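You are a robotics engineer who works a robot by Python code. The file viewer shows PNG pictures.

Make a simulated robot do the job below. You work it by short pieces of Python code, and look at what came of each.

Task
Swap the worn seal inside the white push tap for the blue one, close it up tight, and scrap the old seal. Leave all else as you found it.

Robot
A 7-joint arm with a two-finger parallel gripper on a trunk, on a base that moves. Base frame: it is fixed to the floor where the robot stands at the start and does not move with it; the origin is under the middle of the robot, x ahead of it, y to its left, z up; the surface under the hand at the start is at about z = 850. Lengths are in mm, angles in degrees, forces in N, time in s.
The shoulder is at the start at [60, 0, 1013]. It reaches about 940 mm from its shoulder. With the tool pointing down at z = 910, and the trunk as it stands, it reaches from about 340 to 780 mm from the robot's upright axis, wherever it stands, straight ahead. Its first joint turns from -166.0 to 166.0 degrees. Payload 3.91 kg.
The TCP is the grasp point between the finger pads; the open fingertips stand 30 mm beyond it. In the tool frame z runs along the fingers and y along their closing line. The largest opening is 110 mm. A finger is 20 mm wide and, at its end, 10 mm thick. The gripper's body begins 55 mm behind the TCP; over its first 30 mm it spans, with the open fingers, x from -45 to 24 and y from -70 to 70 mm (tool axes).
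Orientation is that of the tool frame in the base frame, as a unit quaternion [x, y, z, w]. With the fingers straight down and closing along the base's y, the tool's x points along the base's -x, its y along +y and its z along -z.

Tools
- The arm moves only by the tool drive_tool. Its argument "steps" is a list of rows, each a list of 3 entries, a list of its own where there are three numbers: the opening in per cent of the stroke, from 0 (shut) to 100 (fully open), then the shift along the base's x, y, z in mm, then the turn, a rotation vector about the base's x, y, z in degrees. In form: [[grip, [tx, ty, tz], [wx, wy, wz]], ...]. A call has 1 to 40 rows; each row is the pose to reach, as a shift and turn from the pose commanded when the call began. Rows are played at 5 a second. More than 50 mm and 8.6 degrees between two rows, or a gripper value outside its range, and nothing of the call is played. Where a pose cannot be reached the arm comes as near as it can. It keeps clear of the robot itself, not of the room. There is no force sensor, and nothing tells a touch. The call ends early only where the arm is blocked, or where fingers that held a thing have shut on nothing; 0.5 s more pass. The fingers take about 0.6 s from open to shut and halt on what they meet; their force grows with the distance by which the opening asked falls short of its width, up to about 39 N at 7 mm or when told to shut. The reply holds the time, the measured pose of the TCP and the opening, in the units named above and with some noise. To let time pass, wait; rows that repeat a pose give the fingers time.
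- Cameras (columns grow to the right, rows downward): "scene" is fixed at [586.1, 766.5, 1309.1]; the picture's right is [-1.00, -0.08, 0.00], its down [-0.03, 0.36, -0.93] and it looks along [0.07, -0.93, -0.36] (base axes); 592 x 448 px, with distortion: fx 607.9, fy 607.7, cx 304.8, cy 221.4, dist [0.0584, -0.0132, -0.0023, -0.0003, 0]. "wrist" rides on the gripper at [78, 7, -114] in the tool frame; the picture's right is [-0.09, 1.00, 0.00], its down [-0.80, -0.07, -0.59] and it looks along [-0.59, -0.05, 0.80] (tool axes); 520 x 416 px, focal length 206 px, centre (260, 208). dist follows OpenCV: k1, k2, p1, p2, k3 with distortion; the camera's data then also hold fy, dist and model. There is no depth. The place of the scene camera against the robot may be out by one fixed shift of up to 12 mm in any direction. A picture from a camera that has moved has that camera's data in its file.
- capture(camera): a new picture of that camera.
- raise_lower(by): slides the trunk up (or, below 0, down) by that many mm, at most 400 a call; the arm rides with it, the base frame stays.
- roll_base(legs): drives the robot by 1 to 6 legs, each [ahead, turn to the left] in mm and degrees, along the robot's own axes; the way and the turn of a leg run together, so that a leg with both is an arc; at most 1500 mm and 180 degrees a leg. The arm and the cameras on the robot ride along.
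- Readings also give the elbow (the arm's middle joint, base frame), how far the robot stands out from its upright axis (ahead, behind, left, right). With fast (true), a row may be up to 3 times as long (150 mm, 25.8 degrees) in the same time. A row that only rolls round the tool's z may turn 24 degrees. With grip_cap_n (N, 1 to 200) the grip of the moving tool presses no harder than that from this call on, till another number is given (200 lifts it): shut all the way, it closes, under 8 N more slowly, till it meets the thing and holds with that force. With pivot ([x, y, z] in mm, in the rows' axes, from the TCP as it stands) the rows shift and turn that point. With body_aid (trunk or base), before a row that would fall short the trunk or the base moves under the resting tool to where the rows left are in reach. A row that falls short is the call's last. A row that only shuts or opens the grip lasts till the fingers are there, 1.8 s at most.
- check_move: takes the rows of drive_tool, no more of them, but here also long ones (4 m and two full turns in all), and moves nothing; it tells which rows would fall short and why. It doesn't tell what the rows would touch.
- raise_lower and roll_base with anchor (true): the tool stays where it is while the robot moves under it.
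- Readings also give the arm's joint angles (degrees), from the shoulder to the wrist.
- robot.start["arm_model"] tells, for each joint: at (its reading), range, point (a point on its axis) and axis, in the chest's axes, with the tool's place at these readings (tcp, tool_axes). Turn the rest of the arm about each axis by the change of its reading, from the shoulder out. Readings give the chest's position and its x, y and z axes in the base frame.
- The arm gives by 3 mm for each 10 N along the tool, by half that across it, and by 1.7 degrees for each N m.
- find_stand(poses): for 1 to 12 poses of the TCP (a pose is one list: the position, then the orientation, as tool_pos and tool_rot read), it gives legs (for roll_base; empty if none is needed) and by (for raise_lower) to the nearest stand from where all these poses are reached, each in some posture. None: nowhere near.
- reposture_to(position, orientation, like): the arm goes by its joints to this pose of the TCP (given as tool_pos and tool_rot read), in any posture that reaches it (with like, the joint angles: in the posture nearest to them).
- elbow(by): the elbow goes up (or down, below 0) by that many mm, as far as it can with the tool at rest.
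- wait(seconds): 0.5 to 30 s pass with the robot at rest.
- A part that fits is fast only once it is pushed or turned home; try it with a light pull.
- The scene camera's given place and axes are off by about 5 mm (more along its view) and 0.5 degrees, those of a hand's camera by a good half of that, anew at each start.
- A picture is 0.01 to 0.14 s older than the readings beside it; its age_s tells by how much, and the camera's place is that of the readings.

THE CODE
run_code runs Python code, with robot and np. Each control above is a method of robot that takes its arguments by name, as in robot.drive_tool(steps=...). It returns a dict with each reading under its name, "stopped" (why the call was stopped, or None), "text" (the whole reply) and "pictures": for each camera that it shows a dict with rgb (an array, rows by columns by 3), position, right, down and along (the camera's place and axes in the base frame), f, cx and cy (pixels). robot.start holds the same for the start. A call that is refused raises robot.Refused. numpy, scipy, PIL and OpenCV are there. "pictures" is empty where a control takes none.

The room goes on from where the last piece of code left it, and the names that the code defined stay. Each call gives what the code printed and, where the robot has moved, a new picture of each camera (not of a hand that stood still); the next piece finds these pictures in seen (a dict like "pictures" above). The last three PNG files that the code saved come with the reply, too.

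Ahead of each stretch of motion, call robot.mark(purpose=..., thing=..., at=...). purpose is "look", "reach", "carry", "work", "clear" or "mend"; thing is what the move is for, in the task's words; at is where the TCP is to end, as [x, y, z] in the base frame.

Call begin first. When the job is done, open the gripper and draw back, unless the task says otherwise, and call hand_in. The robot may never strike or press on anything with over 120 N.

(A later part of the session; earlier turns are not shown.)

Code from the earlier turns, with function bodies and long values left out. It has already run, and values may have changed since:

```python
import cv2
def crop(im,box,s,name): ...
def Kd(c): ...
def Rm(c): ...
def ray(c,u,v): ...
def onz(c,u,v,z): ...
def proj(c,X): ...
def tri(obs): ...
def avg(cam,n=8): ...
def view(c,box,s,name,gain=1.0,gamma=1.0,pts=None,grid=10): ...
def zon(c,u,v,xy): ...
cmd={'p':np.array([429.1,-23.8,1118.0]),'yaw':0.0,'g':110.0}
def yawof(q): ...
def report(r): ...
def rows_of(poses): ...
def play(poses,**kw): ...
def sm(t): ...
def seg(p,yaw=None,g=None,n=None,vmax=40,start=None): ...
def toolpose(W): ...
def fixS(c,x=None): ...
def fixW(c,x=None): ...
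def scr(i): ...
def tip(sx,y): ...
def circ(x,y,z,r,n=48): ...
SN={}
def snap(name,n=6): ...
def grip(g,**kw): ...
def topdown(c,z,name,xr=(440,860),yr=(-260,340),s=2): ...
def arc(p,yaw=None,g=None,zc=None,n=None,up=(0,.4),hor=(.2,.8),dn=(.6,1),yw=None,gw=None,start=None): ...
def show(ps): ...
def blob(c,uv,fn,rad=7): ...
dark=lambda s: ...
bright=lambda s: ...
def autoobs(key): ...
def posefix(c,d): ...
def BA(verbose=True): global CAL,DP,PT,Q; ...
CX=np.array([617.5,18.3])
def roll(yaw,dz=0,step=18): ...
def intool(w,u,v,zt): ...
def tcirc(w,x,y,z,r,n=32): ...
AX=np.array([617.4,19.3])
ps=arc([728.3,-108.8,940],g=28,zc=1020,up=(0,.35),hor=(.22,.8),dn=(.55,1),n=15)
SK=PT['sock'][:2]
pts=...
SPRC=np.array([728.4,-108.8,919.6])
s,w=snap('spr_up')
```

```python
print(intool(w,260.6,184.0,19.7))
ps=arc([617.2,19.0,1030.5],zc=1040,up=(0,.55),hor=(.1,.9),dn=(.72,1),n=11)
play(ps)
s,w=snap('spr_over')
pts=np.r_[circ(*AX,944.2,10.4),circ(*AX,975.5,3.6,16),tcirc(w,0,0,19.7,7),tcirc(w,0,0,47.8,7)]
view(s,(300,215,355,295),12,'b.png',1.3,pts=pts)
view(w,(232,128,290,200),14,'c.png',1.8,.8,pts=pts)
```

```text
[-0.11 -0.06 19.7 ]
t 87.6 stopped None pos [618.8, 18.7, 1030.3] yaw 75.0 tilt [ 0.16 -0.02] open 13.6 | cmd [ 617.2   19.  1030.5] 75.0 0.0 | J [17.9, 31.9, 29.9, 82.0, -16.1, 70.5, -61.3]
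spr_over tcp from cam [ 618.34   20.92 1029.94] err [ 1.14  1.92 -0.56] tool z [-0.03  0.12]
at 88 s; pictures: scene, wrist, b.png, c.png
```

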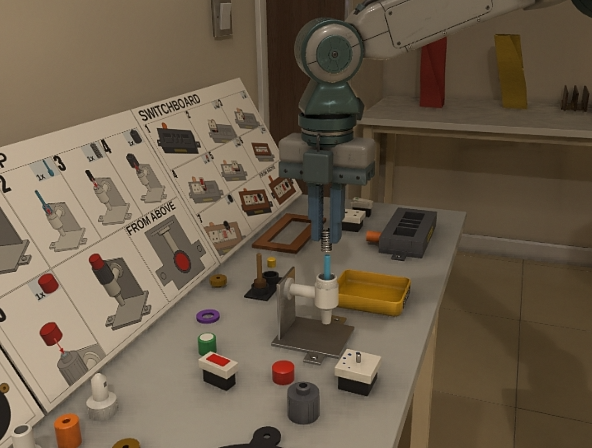

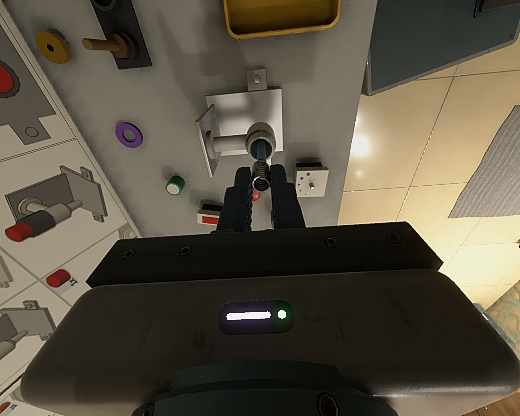

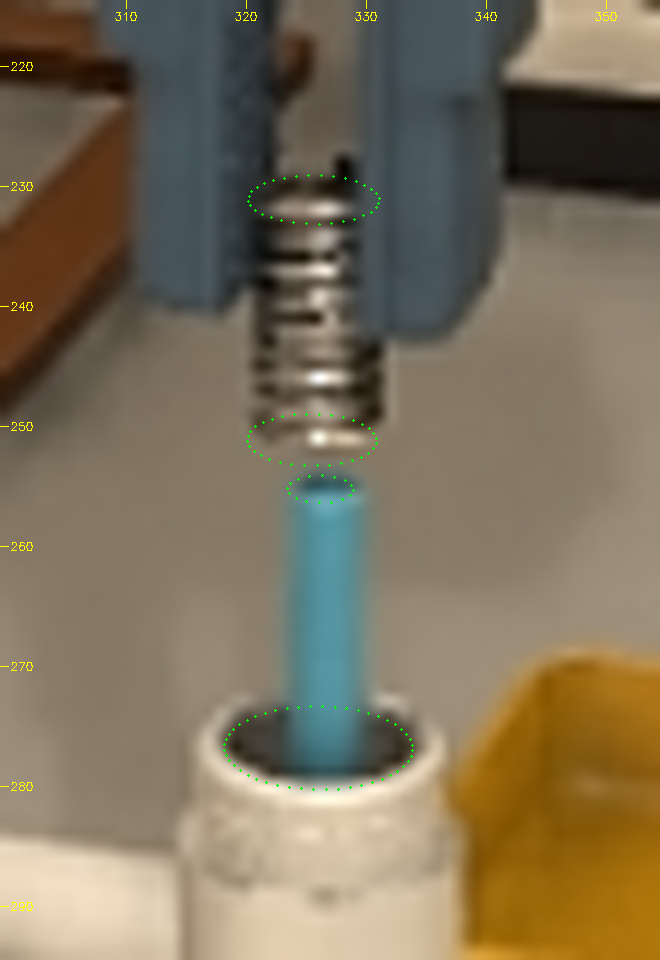

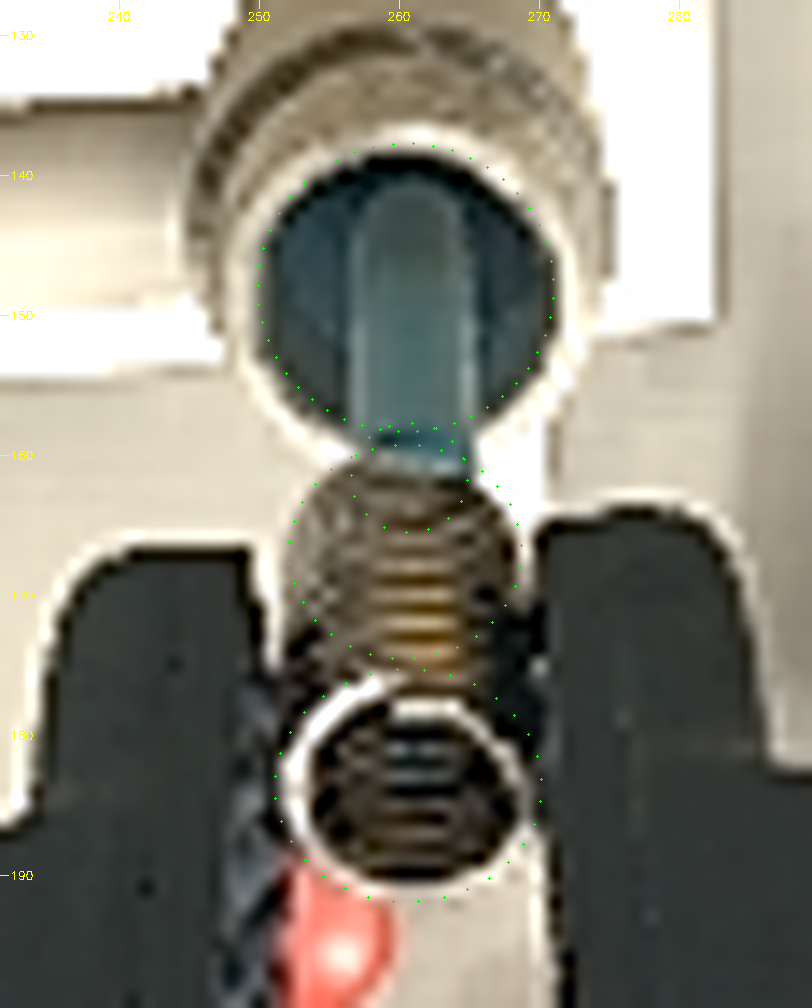

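```python
ps=[(np.array(p),75,0) for p in [(616.7,18.4,1029.3),(616.5,18.1,1026.5),(616.5,18.1,1023),(616.5,18.1,1019),(616.5,18.1,1015)]]
r=play(ps)
s,w=snap('spr_start')
view(w,(232,128,290,200),10,'a.png',1.8,.8)
a=SN['spr_over'][1]['rgb'][170:192,252:270].mean(2);b=w['rgb'][162:200,248:274].mean(2)
m=cv2.matchTemplate(b.astype(np.float32),a.astype(np.float32),cv2.TM_CCOEFF_NORMED);sh=np.array(np.unravel_index(m.argmax(),m.shape))-[8,4];print(m.max(),sh)
if r['tool_pos'][2]<1017 and abs(sh).max()<=1:
    r=play(seg([617.3,18.3,977.6],n=7))
    s,w=snap('spr_in')
pts=np.r_[circ(*AX,944.2,10.4),circ(*AX,975.5,3.6,16),circ(*AX,958,7)]
view(s,(300,225,355,305),12,'b.png',1.5,pts=pts)
view(w,(232,138,290,210),14,'c.png',1.8,.8,pts=pts)
```

```text
t 89.1 stopped None pos [617.2, 15.9, 1014.4] yaw 75.0 tilt [ 0.16 -0.02] open 13.6 | cmd [ 616.5   18.1 1015. ] 75.0 0.0 | J [18.1, 32.4, 29.6, 83.7, -16.5, 68.2, -61.2]
spr_start tcp from cam [ 617.5    17.83 1014.31] err [ 1.   -0.27 -0.69] tool z [-0.03  0.09]
0.9798838 [0 0]
t 90.8 stopped None pos [617.0, 17.8, 978.2] yaw 75.2 tilt [ 0.16 -0.02] open 13.6 | cmd [617.3  18.3 977.6] 75.0 0.0 | J [17.5, 34.4, 28.7, 86.7, -17.6, 63.4, -60.2]
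spr_in tcp from cam [618.12  19.7  977.75] err [0.82 1.4  0.15] tool z [-0.02  0.05]
at 91 s; pictures: scene, wrist, a.png, b.png, c.png
```

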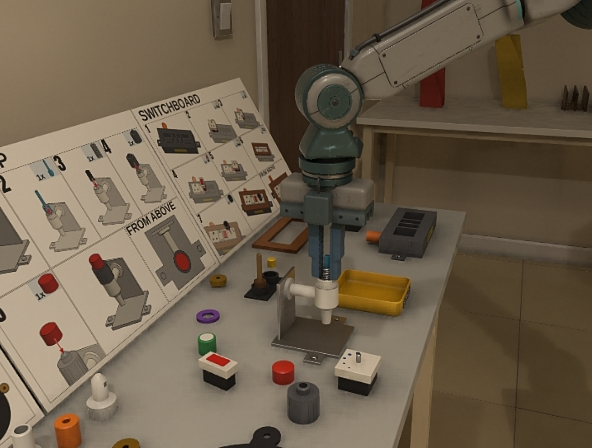

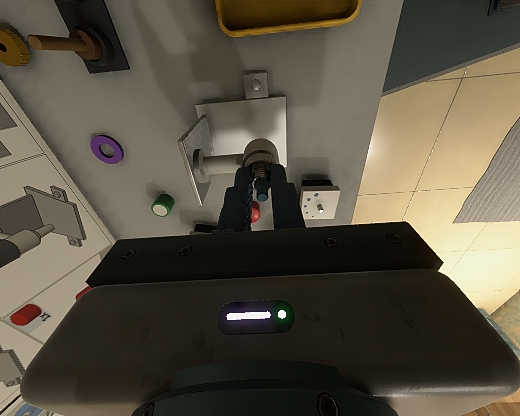

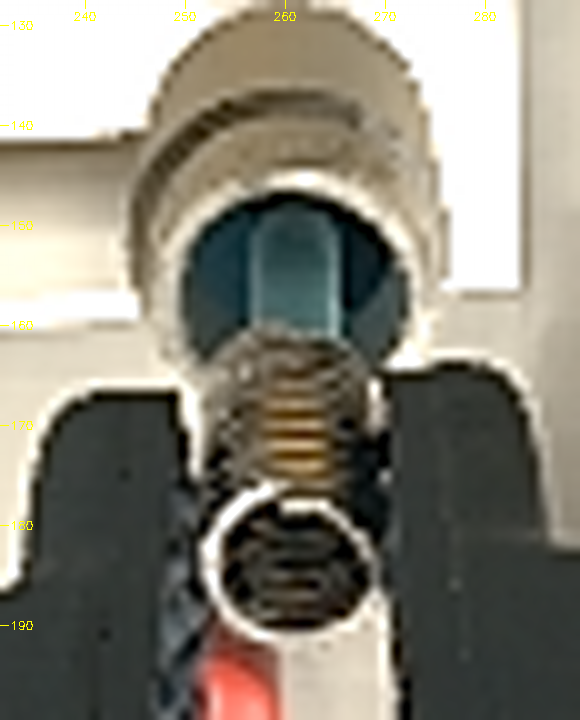

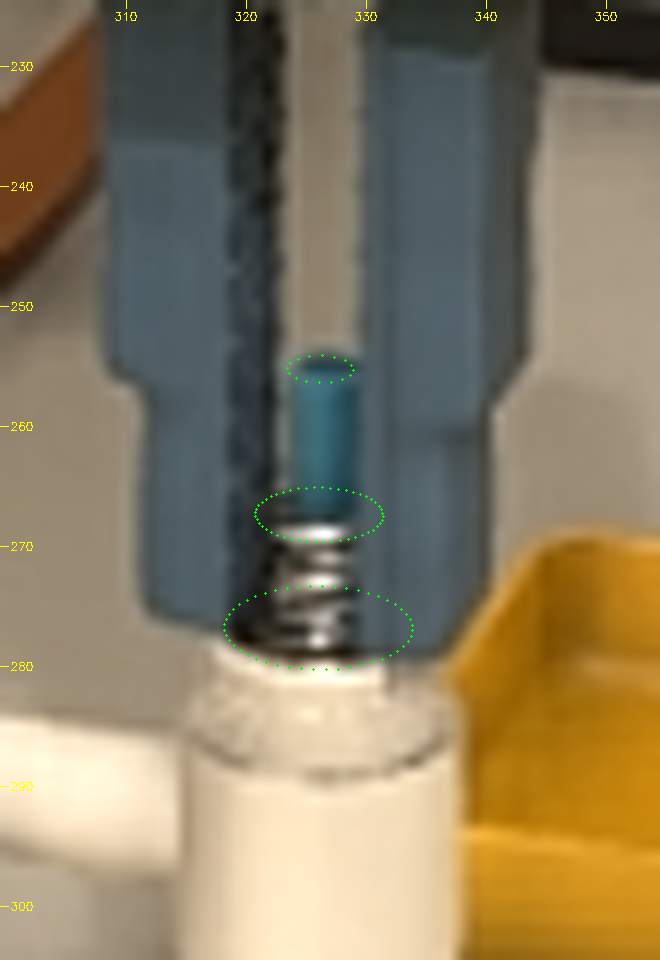

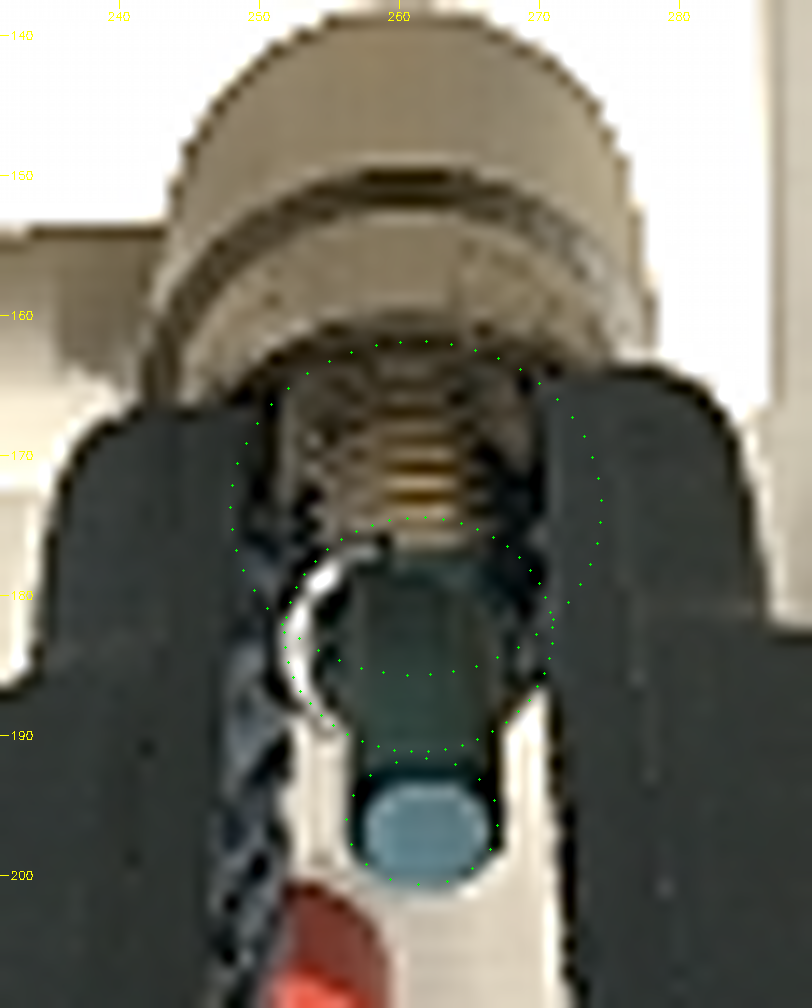

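```python
robot.mark(purpose='clear',thing='spring of the tap',at=[617.3,18.3,977.6])
grip(28,grip_cap_n=200)
robot.mark(purpose='reach',thing='grey screw cap of the tap',at=[635,176,889])
ps=arc([635,176,915],g=52,zc=1020,up=(0,.33),hor=(.22,.8),dn=(.5,1),n=15)
play(ps)
s,w=snap('cap_above2')
C2=np.array([635.5,176.8])
pts=np.r_[circ(*C2,848.5,17.6),circ(*C2,878.8,17.6),circ(*C2,886.5,7.7),circ(*C2,886.5,4.5)]
view(s,(270,360,340,430),12,'a.png',1.8,pts=pts)
view(w,(225,130,295,205),13,'b.png',2.5,.8,pts=pts)
```

```text
t 91.4 stopped None pos [616.7, 17.9, 977.9] yaw 75.2 tilt [0. 0.] open 27.6 | cmd [617.3  18.3 977.6] 75.0 28.0 | J [17.5, 34.4, 28.7, 86.8, -17.6, 63.3, -60.2]
t 94.9 stopped None pos [634.5, 178.1, 915.4] yaw 74.9 tilt [0.09 0.07] open 51.6 | cmd [635. 176. 915.] 75.0 52.0 | J [-1.1, 44.9, 26.6, 79.0, -21.2, 61.2, -43.8]
cap_above2 tcp from cam [636.6  178.55 914.82] err [ 1.6   2.55 -0.18] tool z [-0.08 -0.03]
at 95 s; pictures: scene, wrist, a.png, b.png
```

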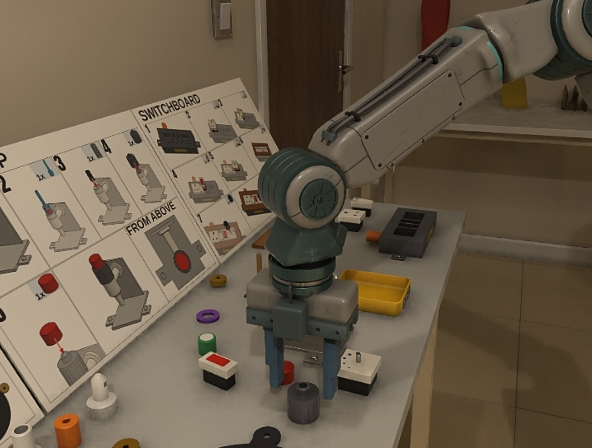

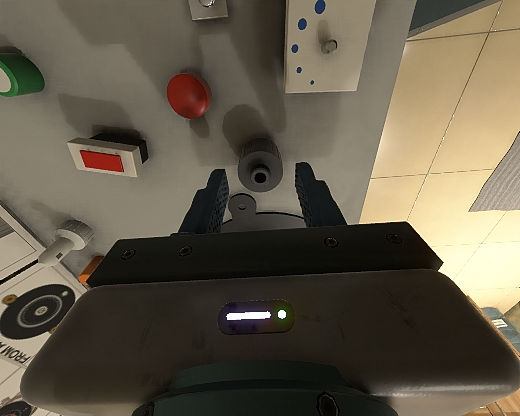

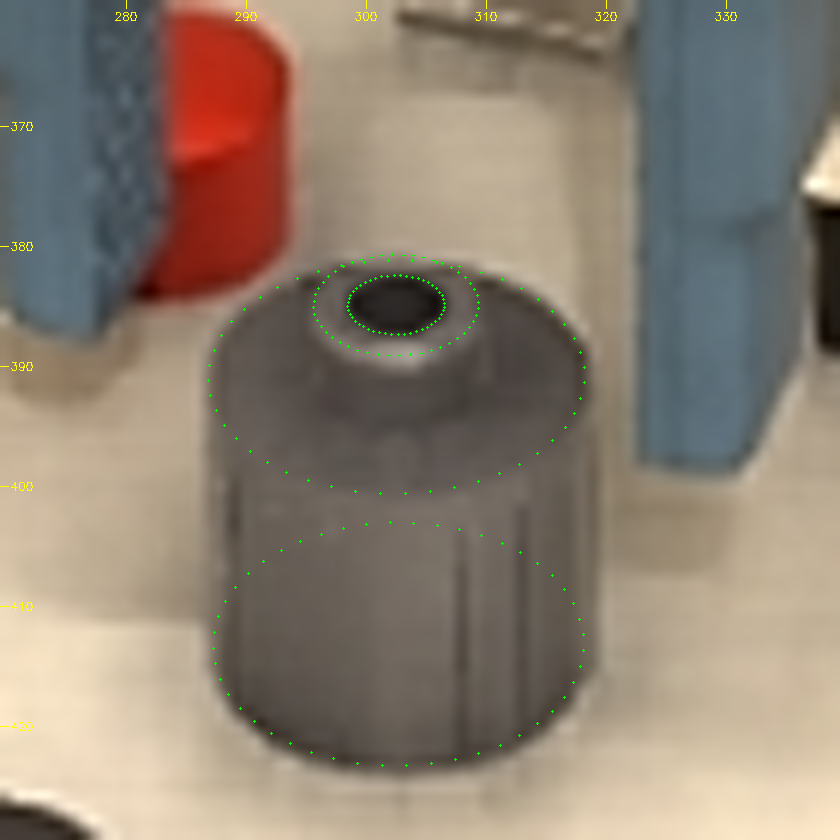

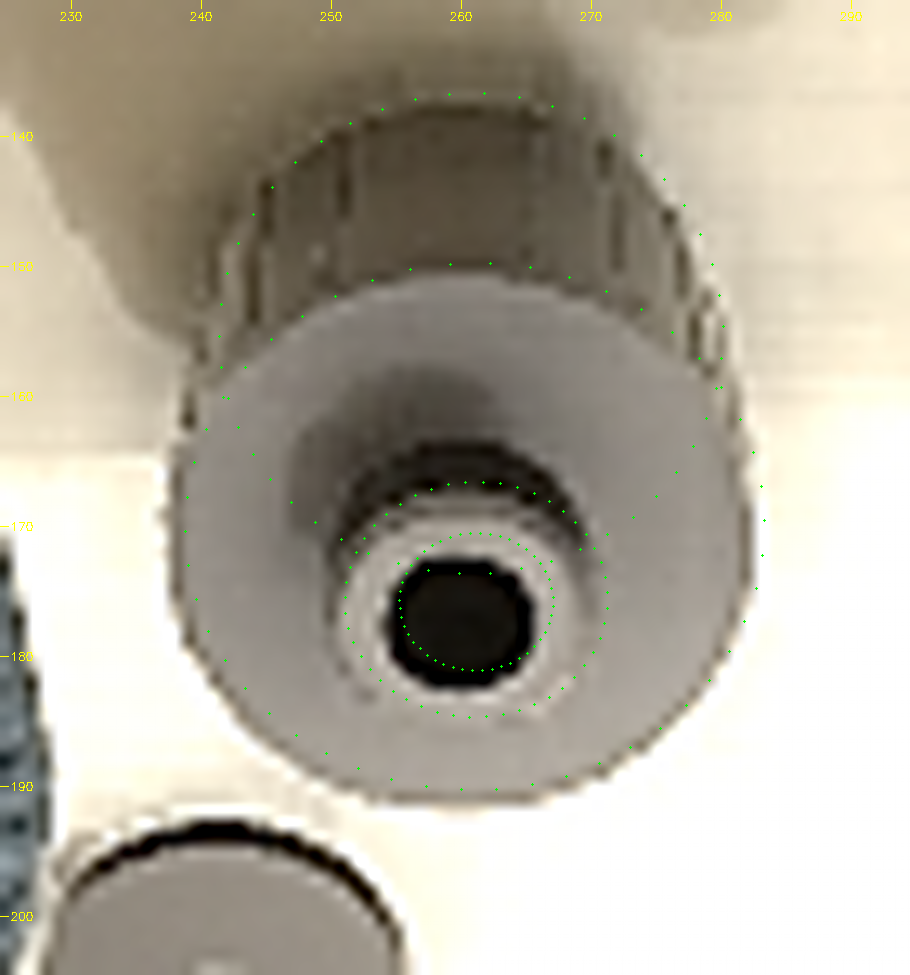

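```python
t=intool(w,260,177.4,w['tcp'][2]-887.3);d=w['Rt']@t;print(t,d)
G=np.array([635+d[0],176+d[1],888.5])
robot.mark(purpose='reach',thing='grey screw cap of the tap',at=G.tolist())
play(seg(G,g=46,n=4))
grip(0)
s,w=snap('cap_grip5')
view(w,(225,140,295,220),9,'a.png',2.5,.8)
robot.mark(purpose='carry',thing='grey screw cap of the tap',at=[617.2,18.5,980])
ps=arc([617.0,18.5,1022],zc=1034,up=(0,.55),hor=(.2,.9),dn=(.78,1),n=14)
play(ps)
s,w=snap('cap_over')
pts=np.r_[circ(*AX,944.2,10.4),circ(*AX,932.4,15.8),circ(*AX,975.5,3.6,16),tcirc(w,0,0,40,17.6),tcirc(w,0,0,9.7,17.6),tcirc(w,0,0,1.2,4.4,16)]
view(s,(300,205,355,305),10,'b.png',1.3,pts=pts)
view(w,(228,122,294,218),11,'c.png',1.8,.8,pts=pts)
```

```text
[ 1.17 -0.37 27.52] [  0.02  -1.24 -27.52]
t 96.0 stopped None pos [633.6, 176.6, 888.1] yaw 74.9 tilt [0.09 0.07] open 47.2 | cmd [635.02 174.76 888.5 ] 75.0 46.0 | J [-0.4, 46.9, 27.2, 80.5, -23.1, 58.3, -42.5]
t 96.6 stopped None pos [633.7, 176.8, 888.1] yaw 74.9 tilt [0.09 0.07] open 34.9 | cmd [635.02 174.76 888.5 ] 75.0 0.0 | J [-0.4, 46.9, 27.2, 80.5, -23.2, 58.3, -42.5]
cap_grip5 tcp from cam [634.07 176.68 887.31] err [-0.94  1.92 -1.19] tool z [-0.09 -0.2 ]
t 99.7 stopped None pos [615.7, 20.1, 1023.3] yaw 74.9 tilt [0.09 0.07] open 34.9 | cmd [ 617.    18.5 1022. ] 75.0 0.0 | J [17.3, 31.8, 28.9, 83.2, -15.9, 69.2, -61.4]
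cap_over tcp from cam [ 616.23   19.33 1021.69] err [-0.77  0.83 -0.31] tool z [-0.08 -0.13]
at 100 s; pictures: scene, wrist, a.png, b.png, c.png
```

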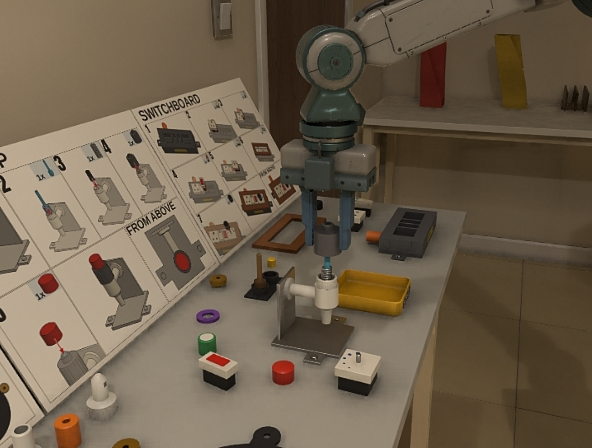

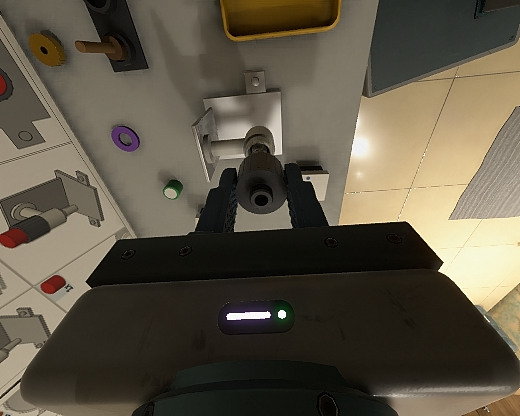

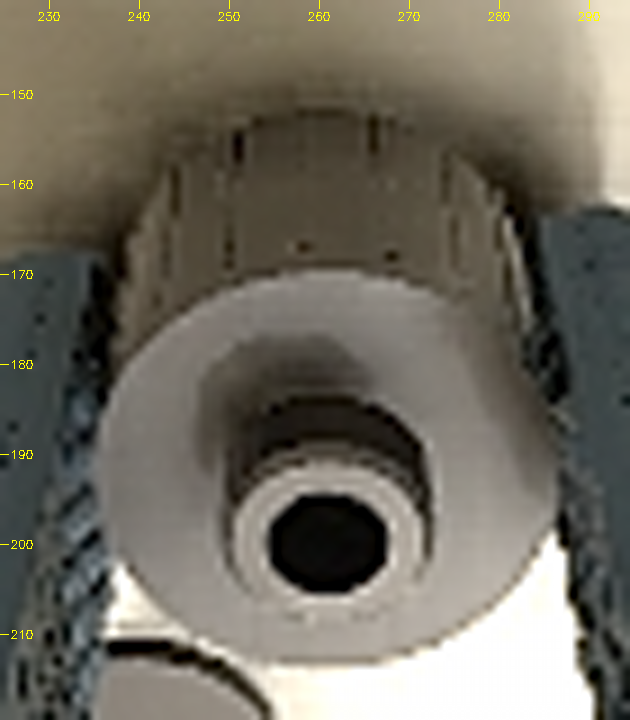

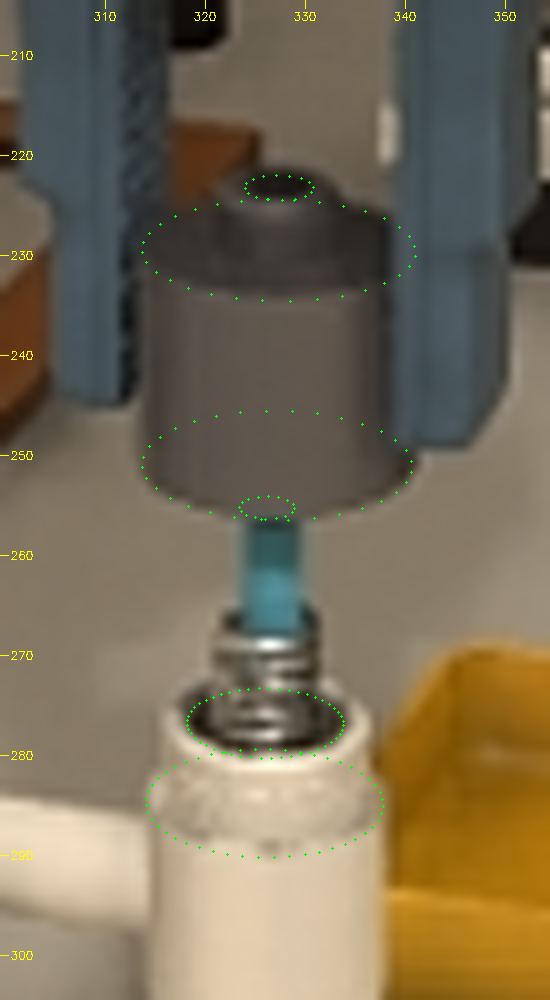

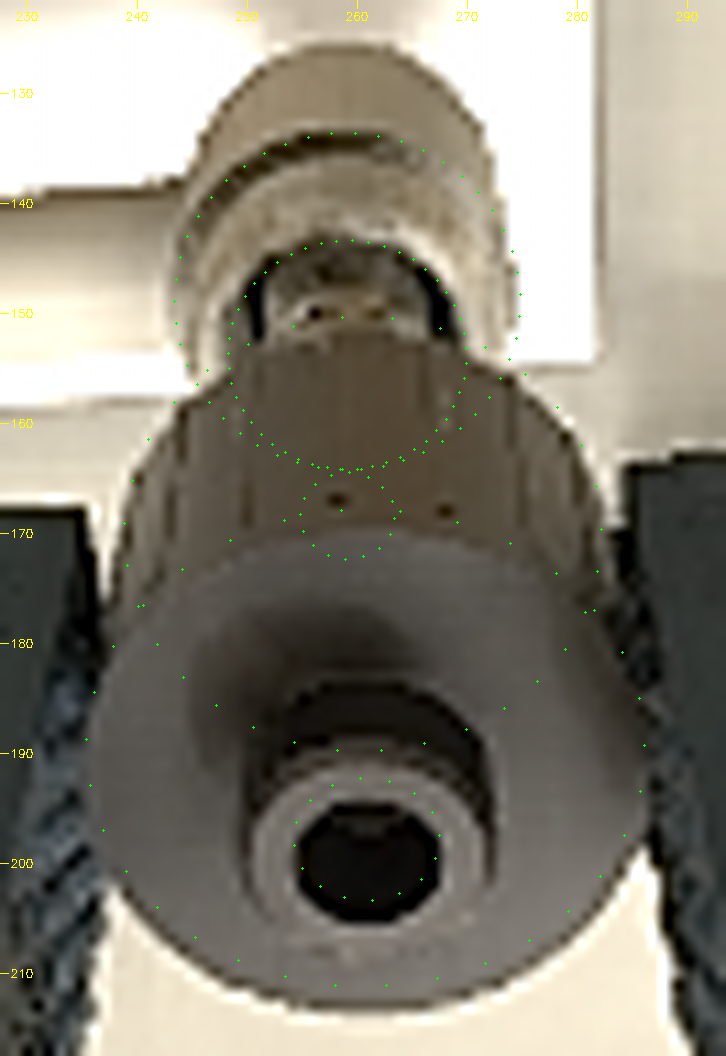

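```python
ps=seg([617.7,17.7,992],n=5)[:-1]+[(np.array([617.7,17.7,z]),75,0) for z in (990.5,987.5,985,982.5,980,978.5,978)]
r=play(ps)
s,w=snap('cap_set')
pts=np.r_[circ(*AX,975.5,3.7,16),circ(*AX,963,17.5),circ(*AX,932.6,17.5)]
view(s,(295,225,360,305),11,'b.png',1.5,pts=pts)
view(w,(228,132,294,218),11,'c.png',2,.8)
```

```text
t 102.1 stopped None pos [617.3, 16.8, 979.5] yaw 74.9 tilt [0.18 0.14] open 34.9 | cmd [617.7  17.7 978. ] 75.0 0.0 | J [16.9, 34.3, 27.8, 86.5, -17.2, 63.7, -60.5]
cap_set tcp from cam [617.07  17.9  977.19] err [-0.63  0.2  -0.81] tool z [-0.19 -0.17]
at 102 s; pictures: scene, wrist, b.png, c.png
```

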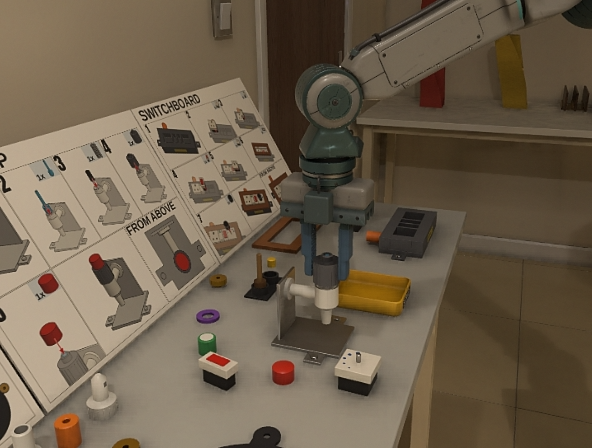

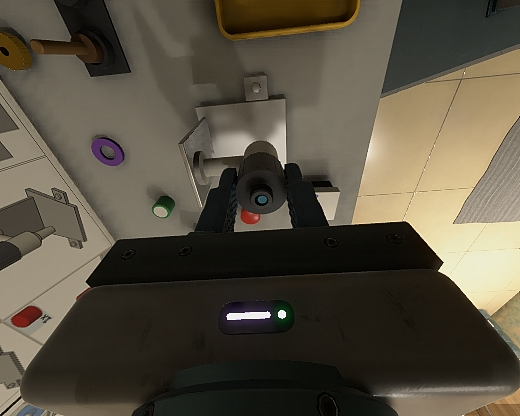

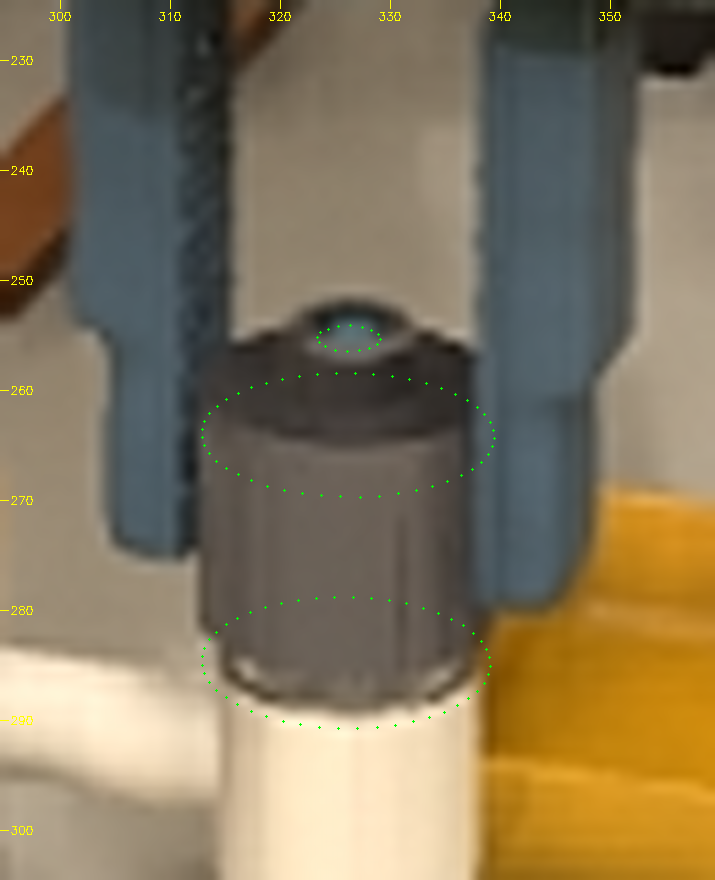

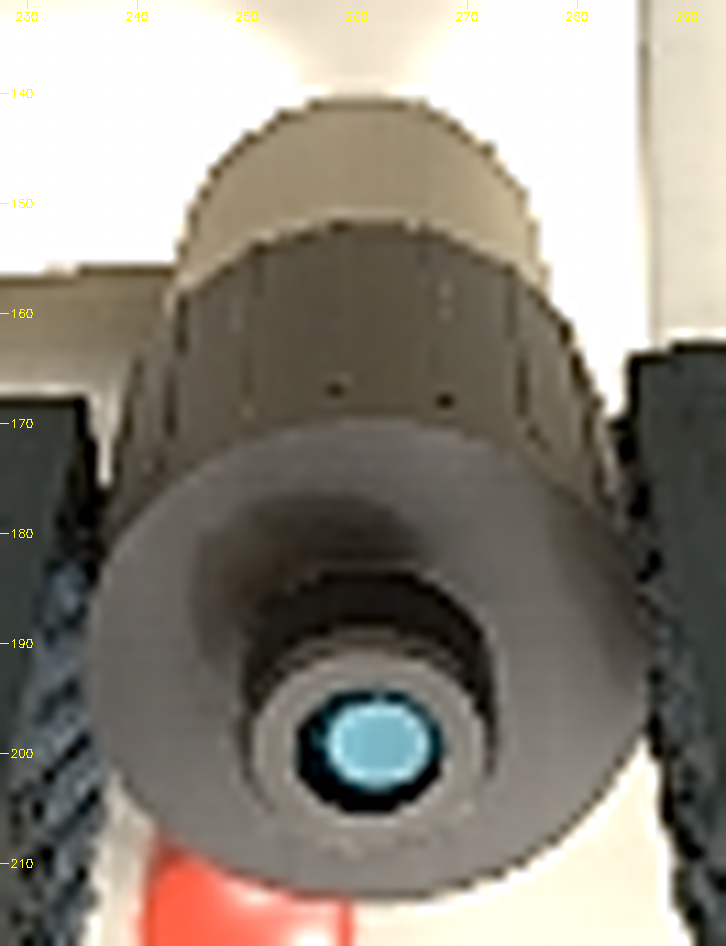

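```python
def screw(yaw,dz,offx=0,step=18):
    tx=lambda y:np.array([-np.cos(np.radians(y)),-np.sin(np.radians(y)),0])
    y0=cmd['yaw'];return [(p+offx*(tx(y0)-tx(y)),y,g) for p,y,g in roll(yaw,dz,step)]
robot.mark(purpose='work',thing='grey screw cap of the tap',at=[617.5,18.5,975])
ps=screw(-165,-1.7,-0.9)
ps=[(p+np.array([-.3,0,-1.3])*min(1,(i+1)/3),y,g) for i,(p,y,g) in enumerate(ps)]
r=play(ps)
s,w=snap('on_240')
view(s,(295,225,360,305),11,'b.png',1.5,pts=pts)
view(w,(228,132,294,218),11,'c.png',2,.8)
```

```text
t 105.4 stopped None pos [618.8, 17.7, 977.3] yaw -164.9 tilt [-0.13  0.1 ] open 34.9 | cmd [618.5  18.8 975. ] -165.0 0.0 | J [-18.4, 33.7, -24.3, 86.7, 14.8, 62.7, 155.8]
on_240 tcp from cam [618.    18.53 977.1 ] err [-0.51 -0.27  2.1 ] tool z [ 0.17 -0.15]
at 105 s; pictures: scene, wrist, b.png, c.png
```

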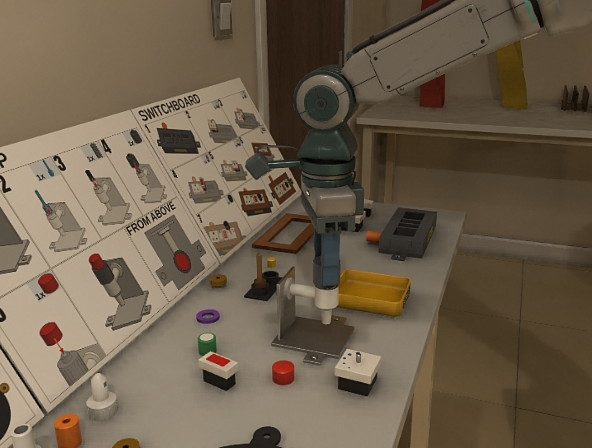

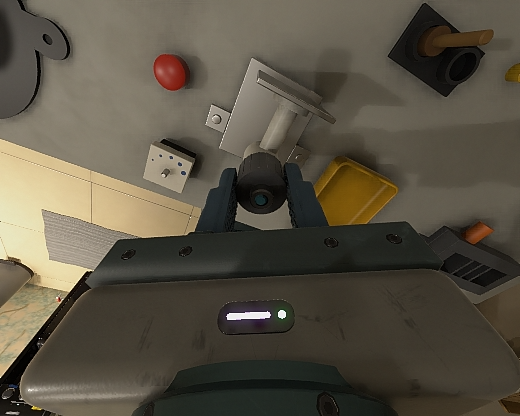

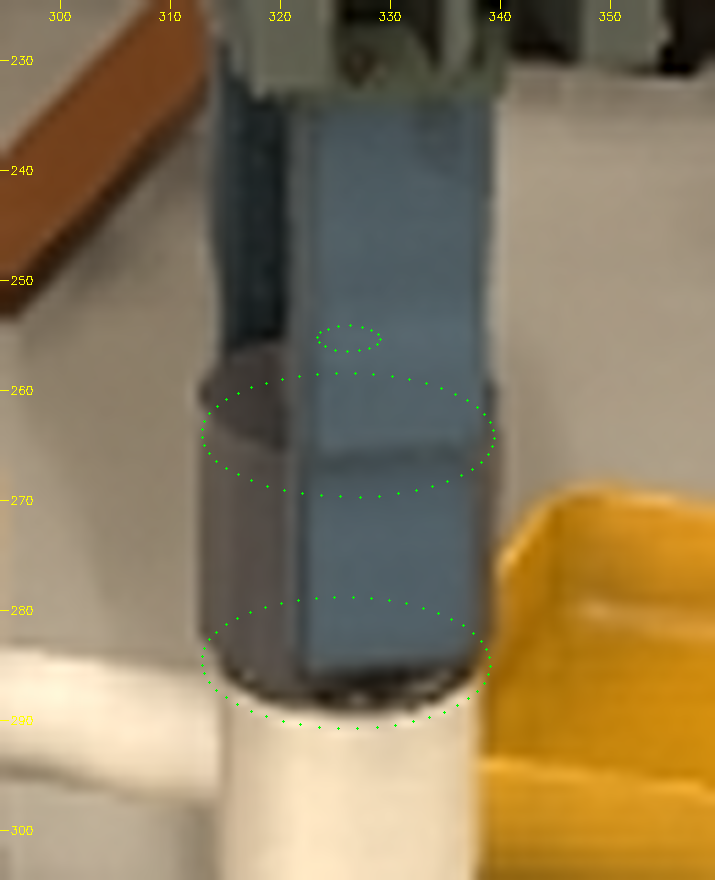

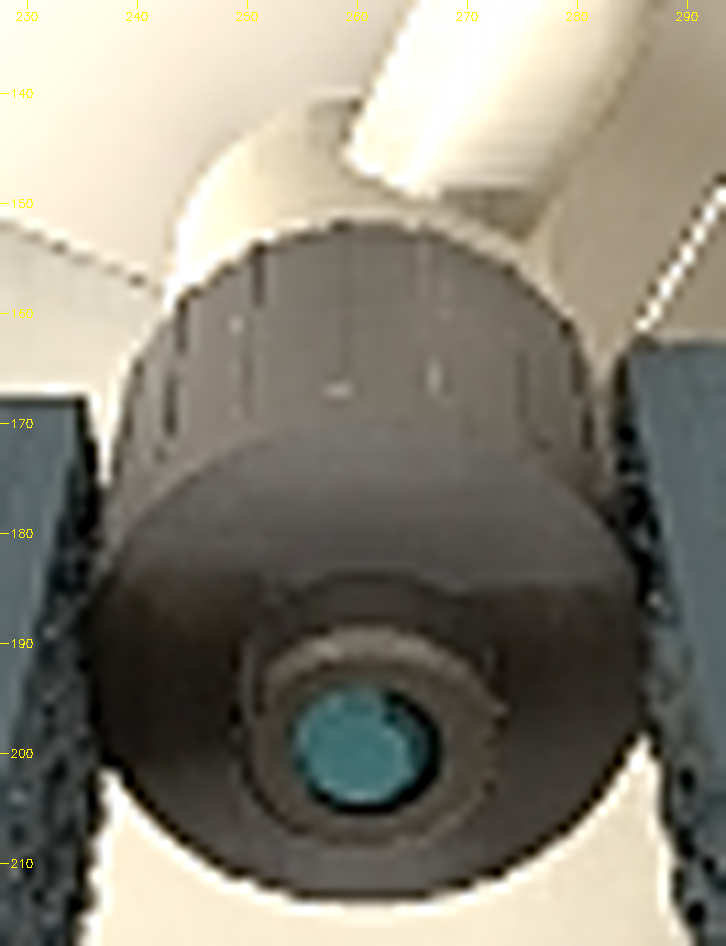

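```python
def capedge(c):
    im=c['rgb'].mean(2);col=im[250:268,315:318].mean(1);hi=col[:3].mean();lo=col[-5:].mean()
    return col.round()
def sweep(y_from,y_to,z,name,step=18):
    robot.mark(purpose='reach',thing='grey screw cap of the tap',at=[*CX,z])
    play([(np.array([*CX,z]),cmd['yaw'],46)])
    play(roll(y_from,0,22))
    grip(0)
    s,w=snap(name+'_g');z0=w['tcp'][2]
    dz=(y_to-y_from)/360*2.5-.7
    robot.mark(purpose='work',thing='grey screw cap of the tap',at=[*CX,z+dz])
    r=play(roll(y_to,dz,step))
    s2,w2=snap(name);print('sank',z0-w2['tcp'][2])
    view(w,(228,132,294,218),9,'a.png',2,.8)
    view(s2,(295,225,360,305),11,'b.png',1.5,pts=pts)
    view(w2,(228,132,294,218),9,'c.png',2,.8)
    return s2,w2
s,w=sweep(160,-165,976.8,'on_565')
```

```text
t 106.1 stopped None pos [617.9, 16.8, 976.9] yaw -164.9 tilt [-0.13  0.1 ] open 46.0 | cmd [617.5  18.3 976.8] -165.0 46.0 | J [-18.3, 33.7, -24.3, 86.7, 14.8, 62.6, 155.8]
t 109.8 stopped None pos [617.9, 19.5, 977.4] yaw 160.3 tilt [-0.09  0.13] open 46.0 | cmd [617.5  18.3 976.8] 160.0 46.0 | J [28.2, 39.6, 46.8, 86.7, -30.5, 67.0, -136.1]
t 110.7 stopped None pos [617.4, 18.8, 977.7] yaw 160.2 tilt [0.13 0.09] open 34.9 | cmd [617.5  18.3 976.8] 160.0 0.0 | J [28.3, 39.6, 46.8, 86.7, -30.4, 67.2, -136.1]
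on_565_g tcp from cam [617.81  17.84 976.1 ] err [ 0.31 -0.46 -0.7 ] tool z [-0.14 -0.12]
t 115.1 stopped None pos [618.4, 16.7, 975.6] yaw -165.3 tilt [-0.04  0.34] open 34.9 | cmd [617.5   18.3  973.84] -165.0 0.0 | J [-18.9, 33.9, -24.9, 87.0, 15.1, 62.4, 156.0]
on_565 tcp from cam [618.23  19.   974.6 ] err [0.73 0.7  0.76] tool z [ 0.13 -0.37]
sank 1.4959452665592607
at 115 s; pictures: scene, wrist, a.png, b.png, c.png
```

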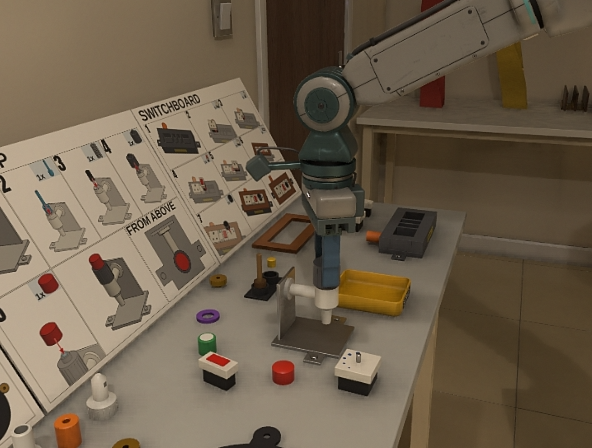

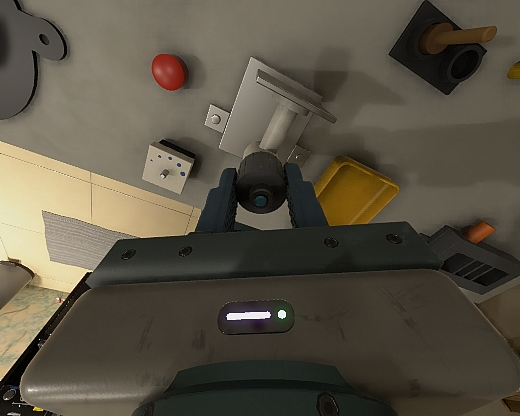

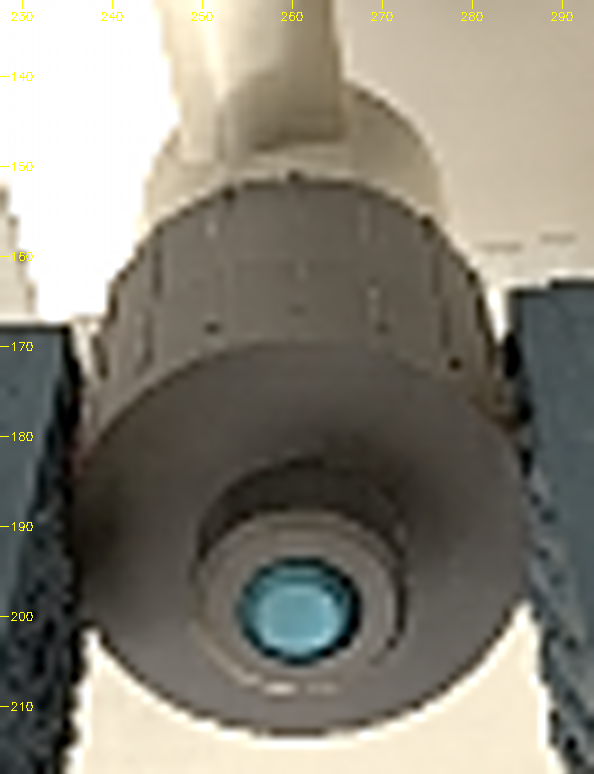

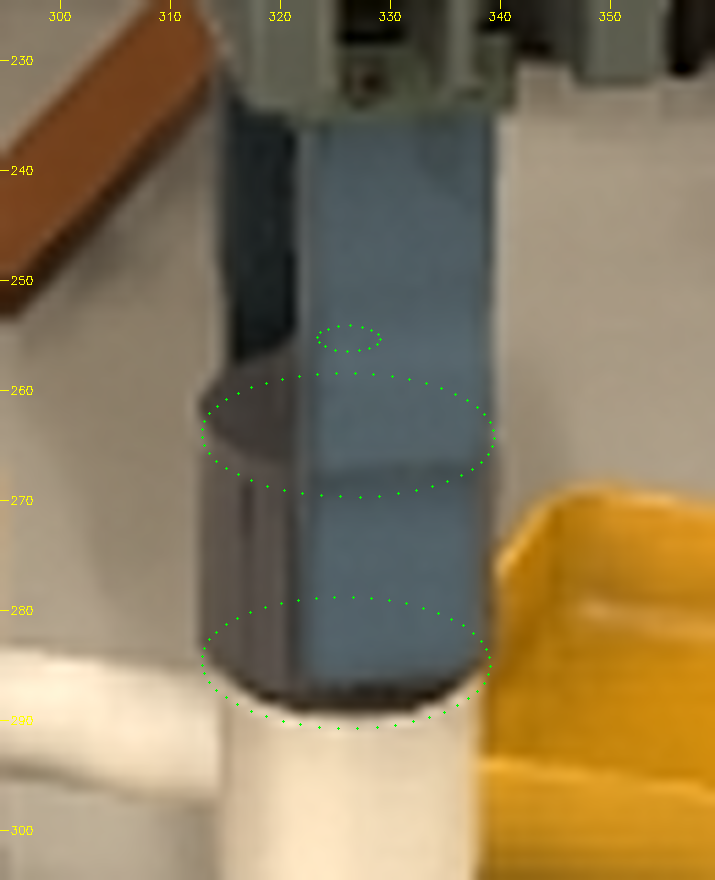

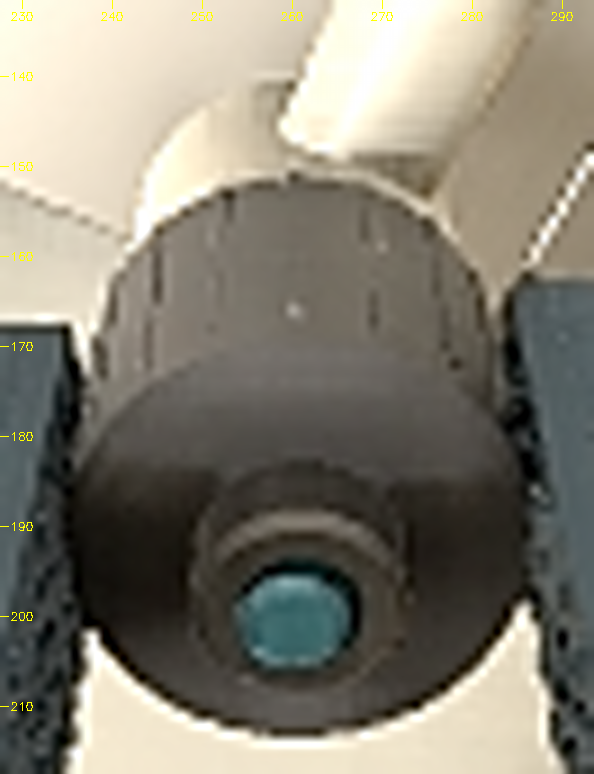

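```python
s,w=sweep(160,-165,974.7,'on_890')
```

```text
t 115.6 stopped None pos [618.5, 16.9, 976.0] yaw -165.3 tilt [ 0. -0.] open 45.8 | cmd [617.5  18.3 974.7] -165.0 46.0 | J [-18.6, 33.9, -24.8, 86.9, 15.3, 62.5, 155.7]
t 119.2 stopped None pos [617.5, 18.4, 975.9] yaw 160.3 tilt [-0.11  0.02] open 45.8 | cmd [617.5  18.3 974.7] 160.0 46.0 | J [29.1, 40.2, 48.1, 87.0, -31.6, 67.0, -135.4]
t 119.8 stopped None pos [616.2, 17.7, 974.4] yaw 160.3 tilt [-0.09  0.13] open 35.2 | cmd [617.5  18.3 974.7] 160.0 0.0 | J [29.0, 40.2, 48.0, 87.0, -31.6, 67.0, -135.4]
on_890_g tcp from cam [617.26  17.92 973.31] err [-0.24 -0.38 -1.39] tool z [ 0.03 -0.1 ]
t 124.2 stopped None pos [616.8, 18.4, 972.9] yaw -165.1 tilt [-0.13  0.1 ] open 35.0 | cmd [617.5   18.3  971.74] -165.0 0.0 | J [-19.2, 34.1, -25.5, 87.2, 15.8, 62.2, 155.2]
on_890 tcp from cam [617.78  18.07 972.51] err [ 0.28 -0.23  0.77] tool z [ 0.08 -0.1 ]
sank 0.7969948900181407
at 124 s; pictures: scene, wrist, a.png, b.png, c.png
```

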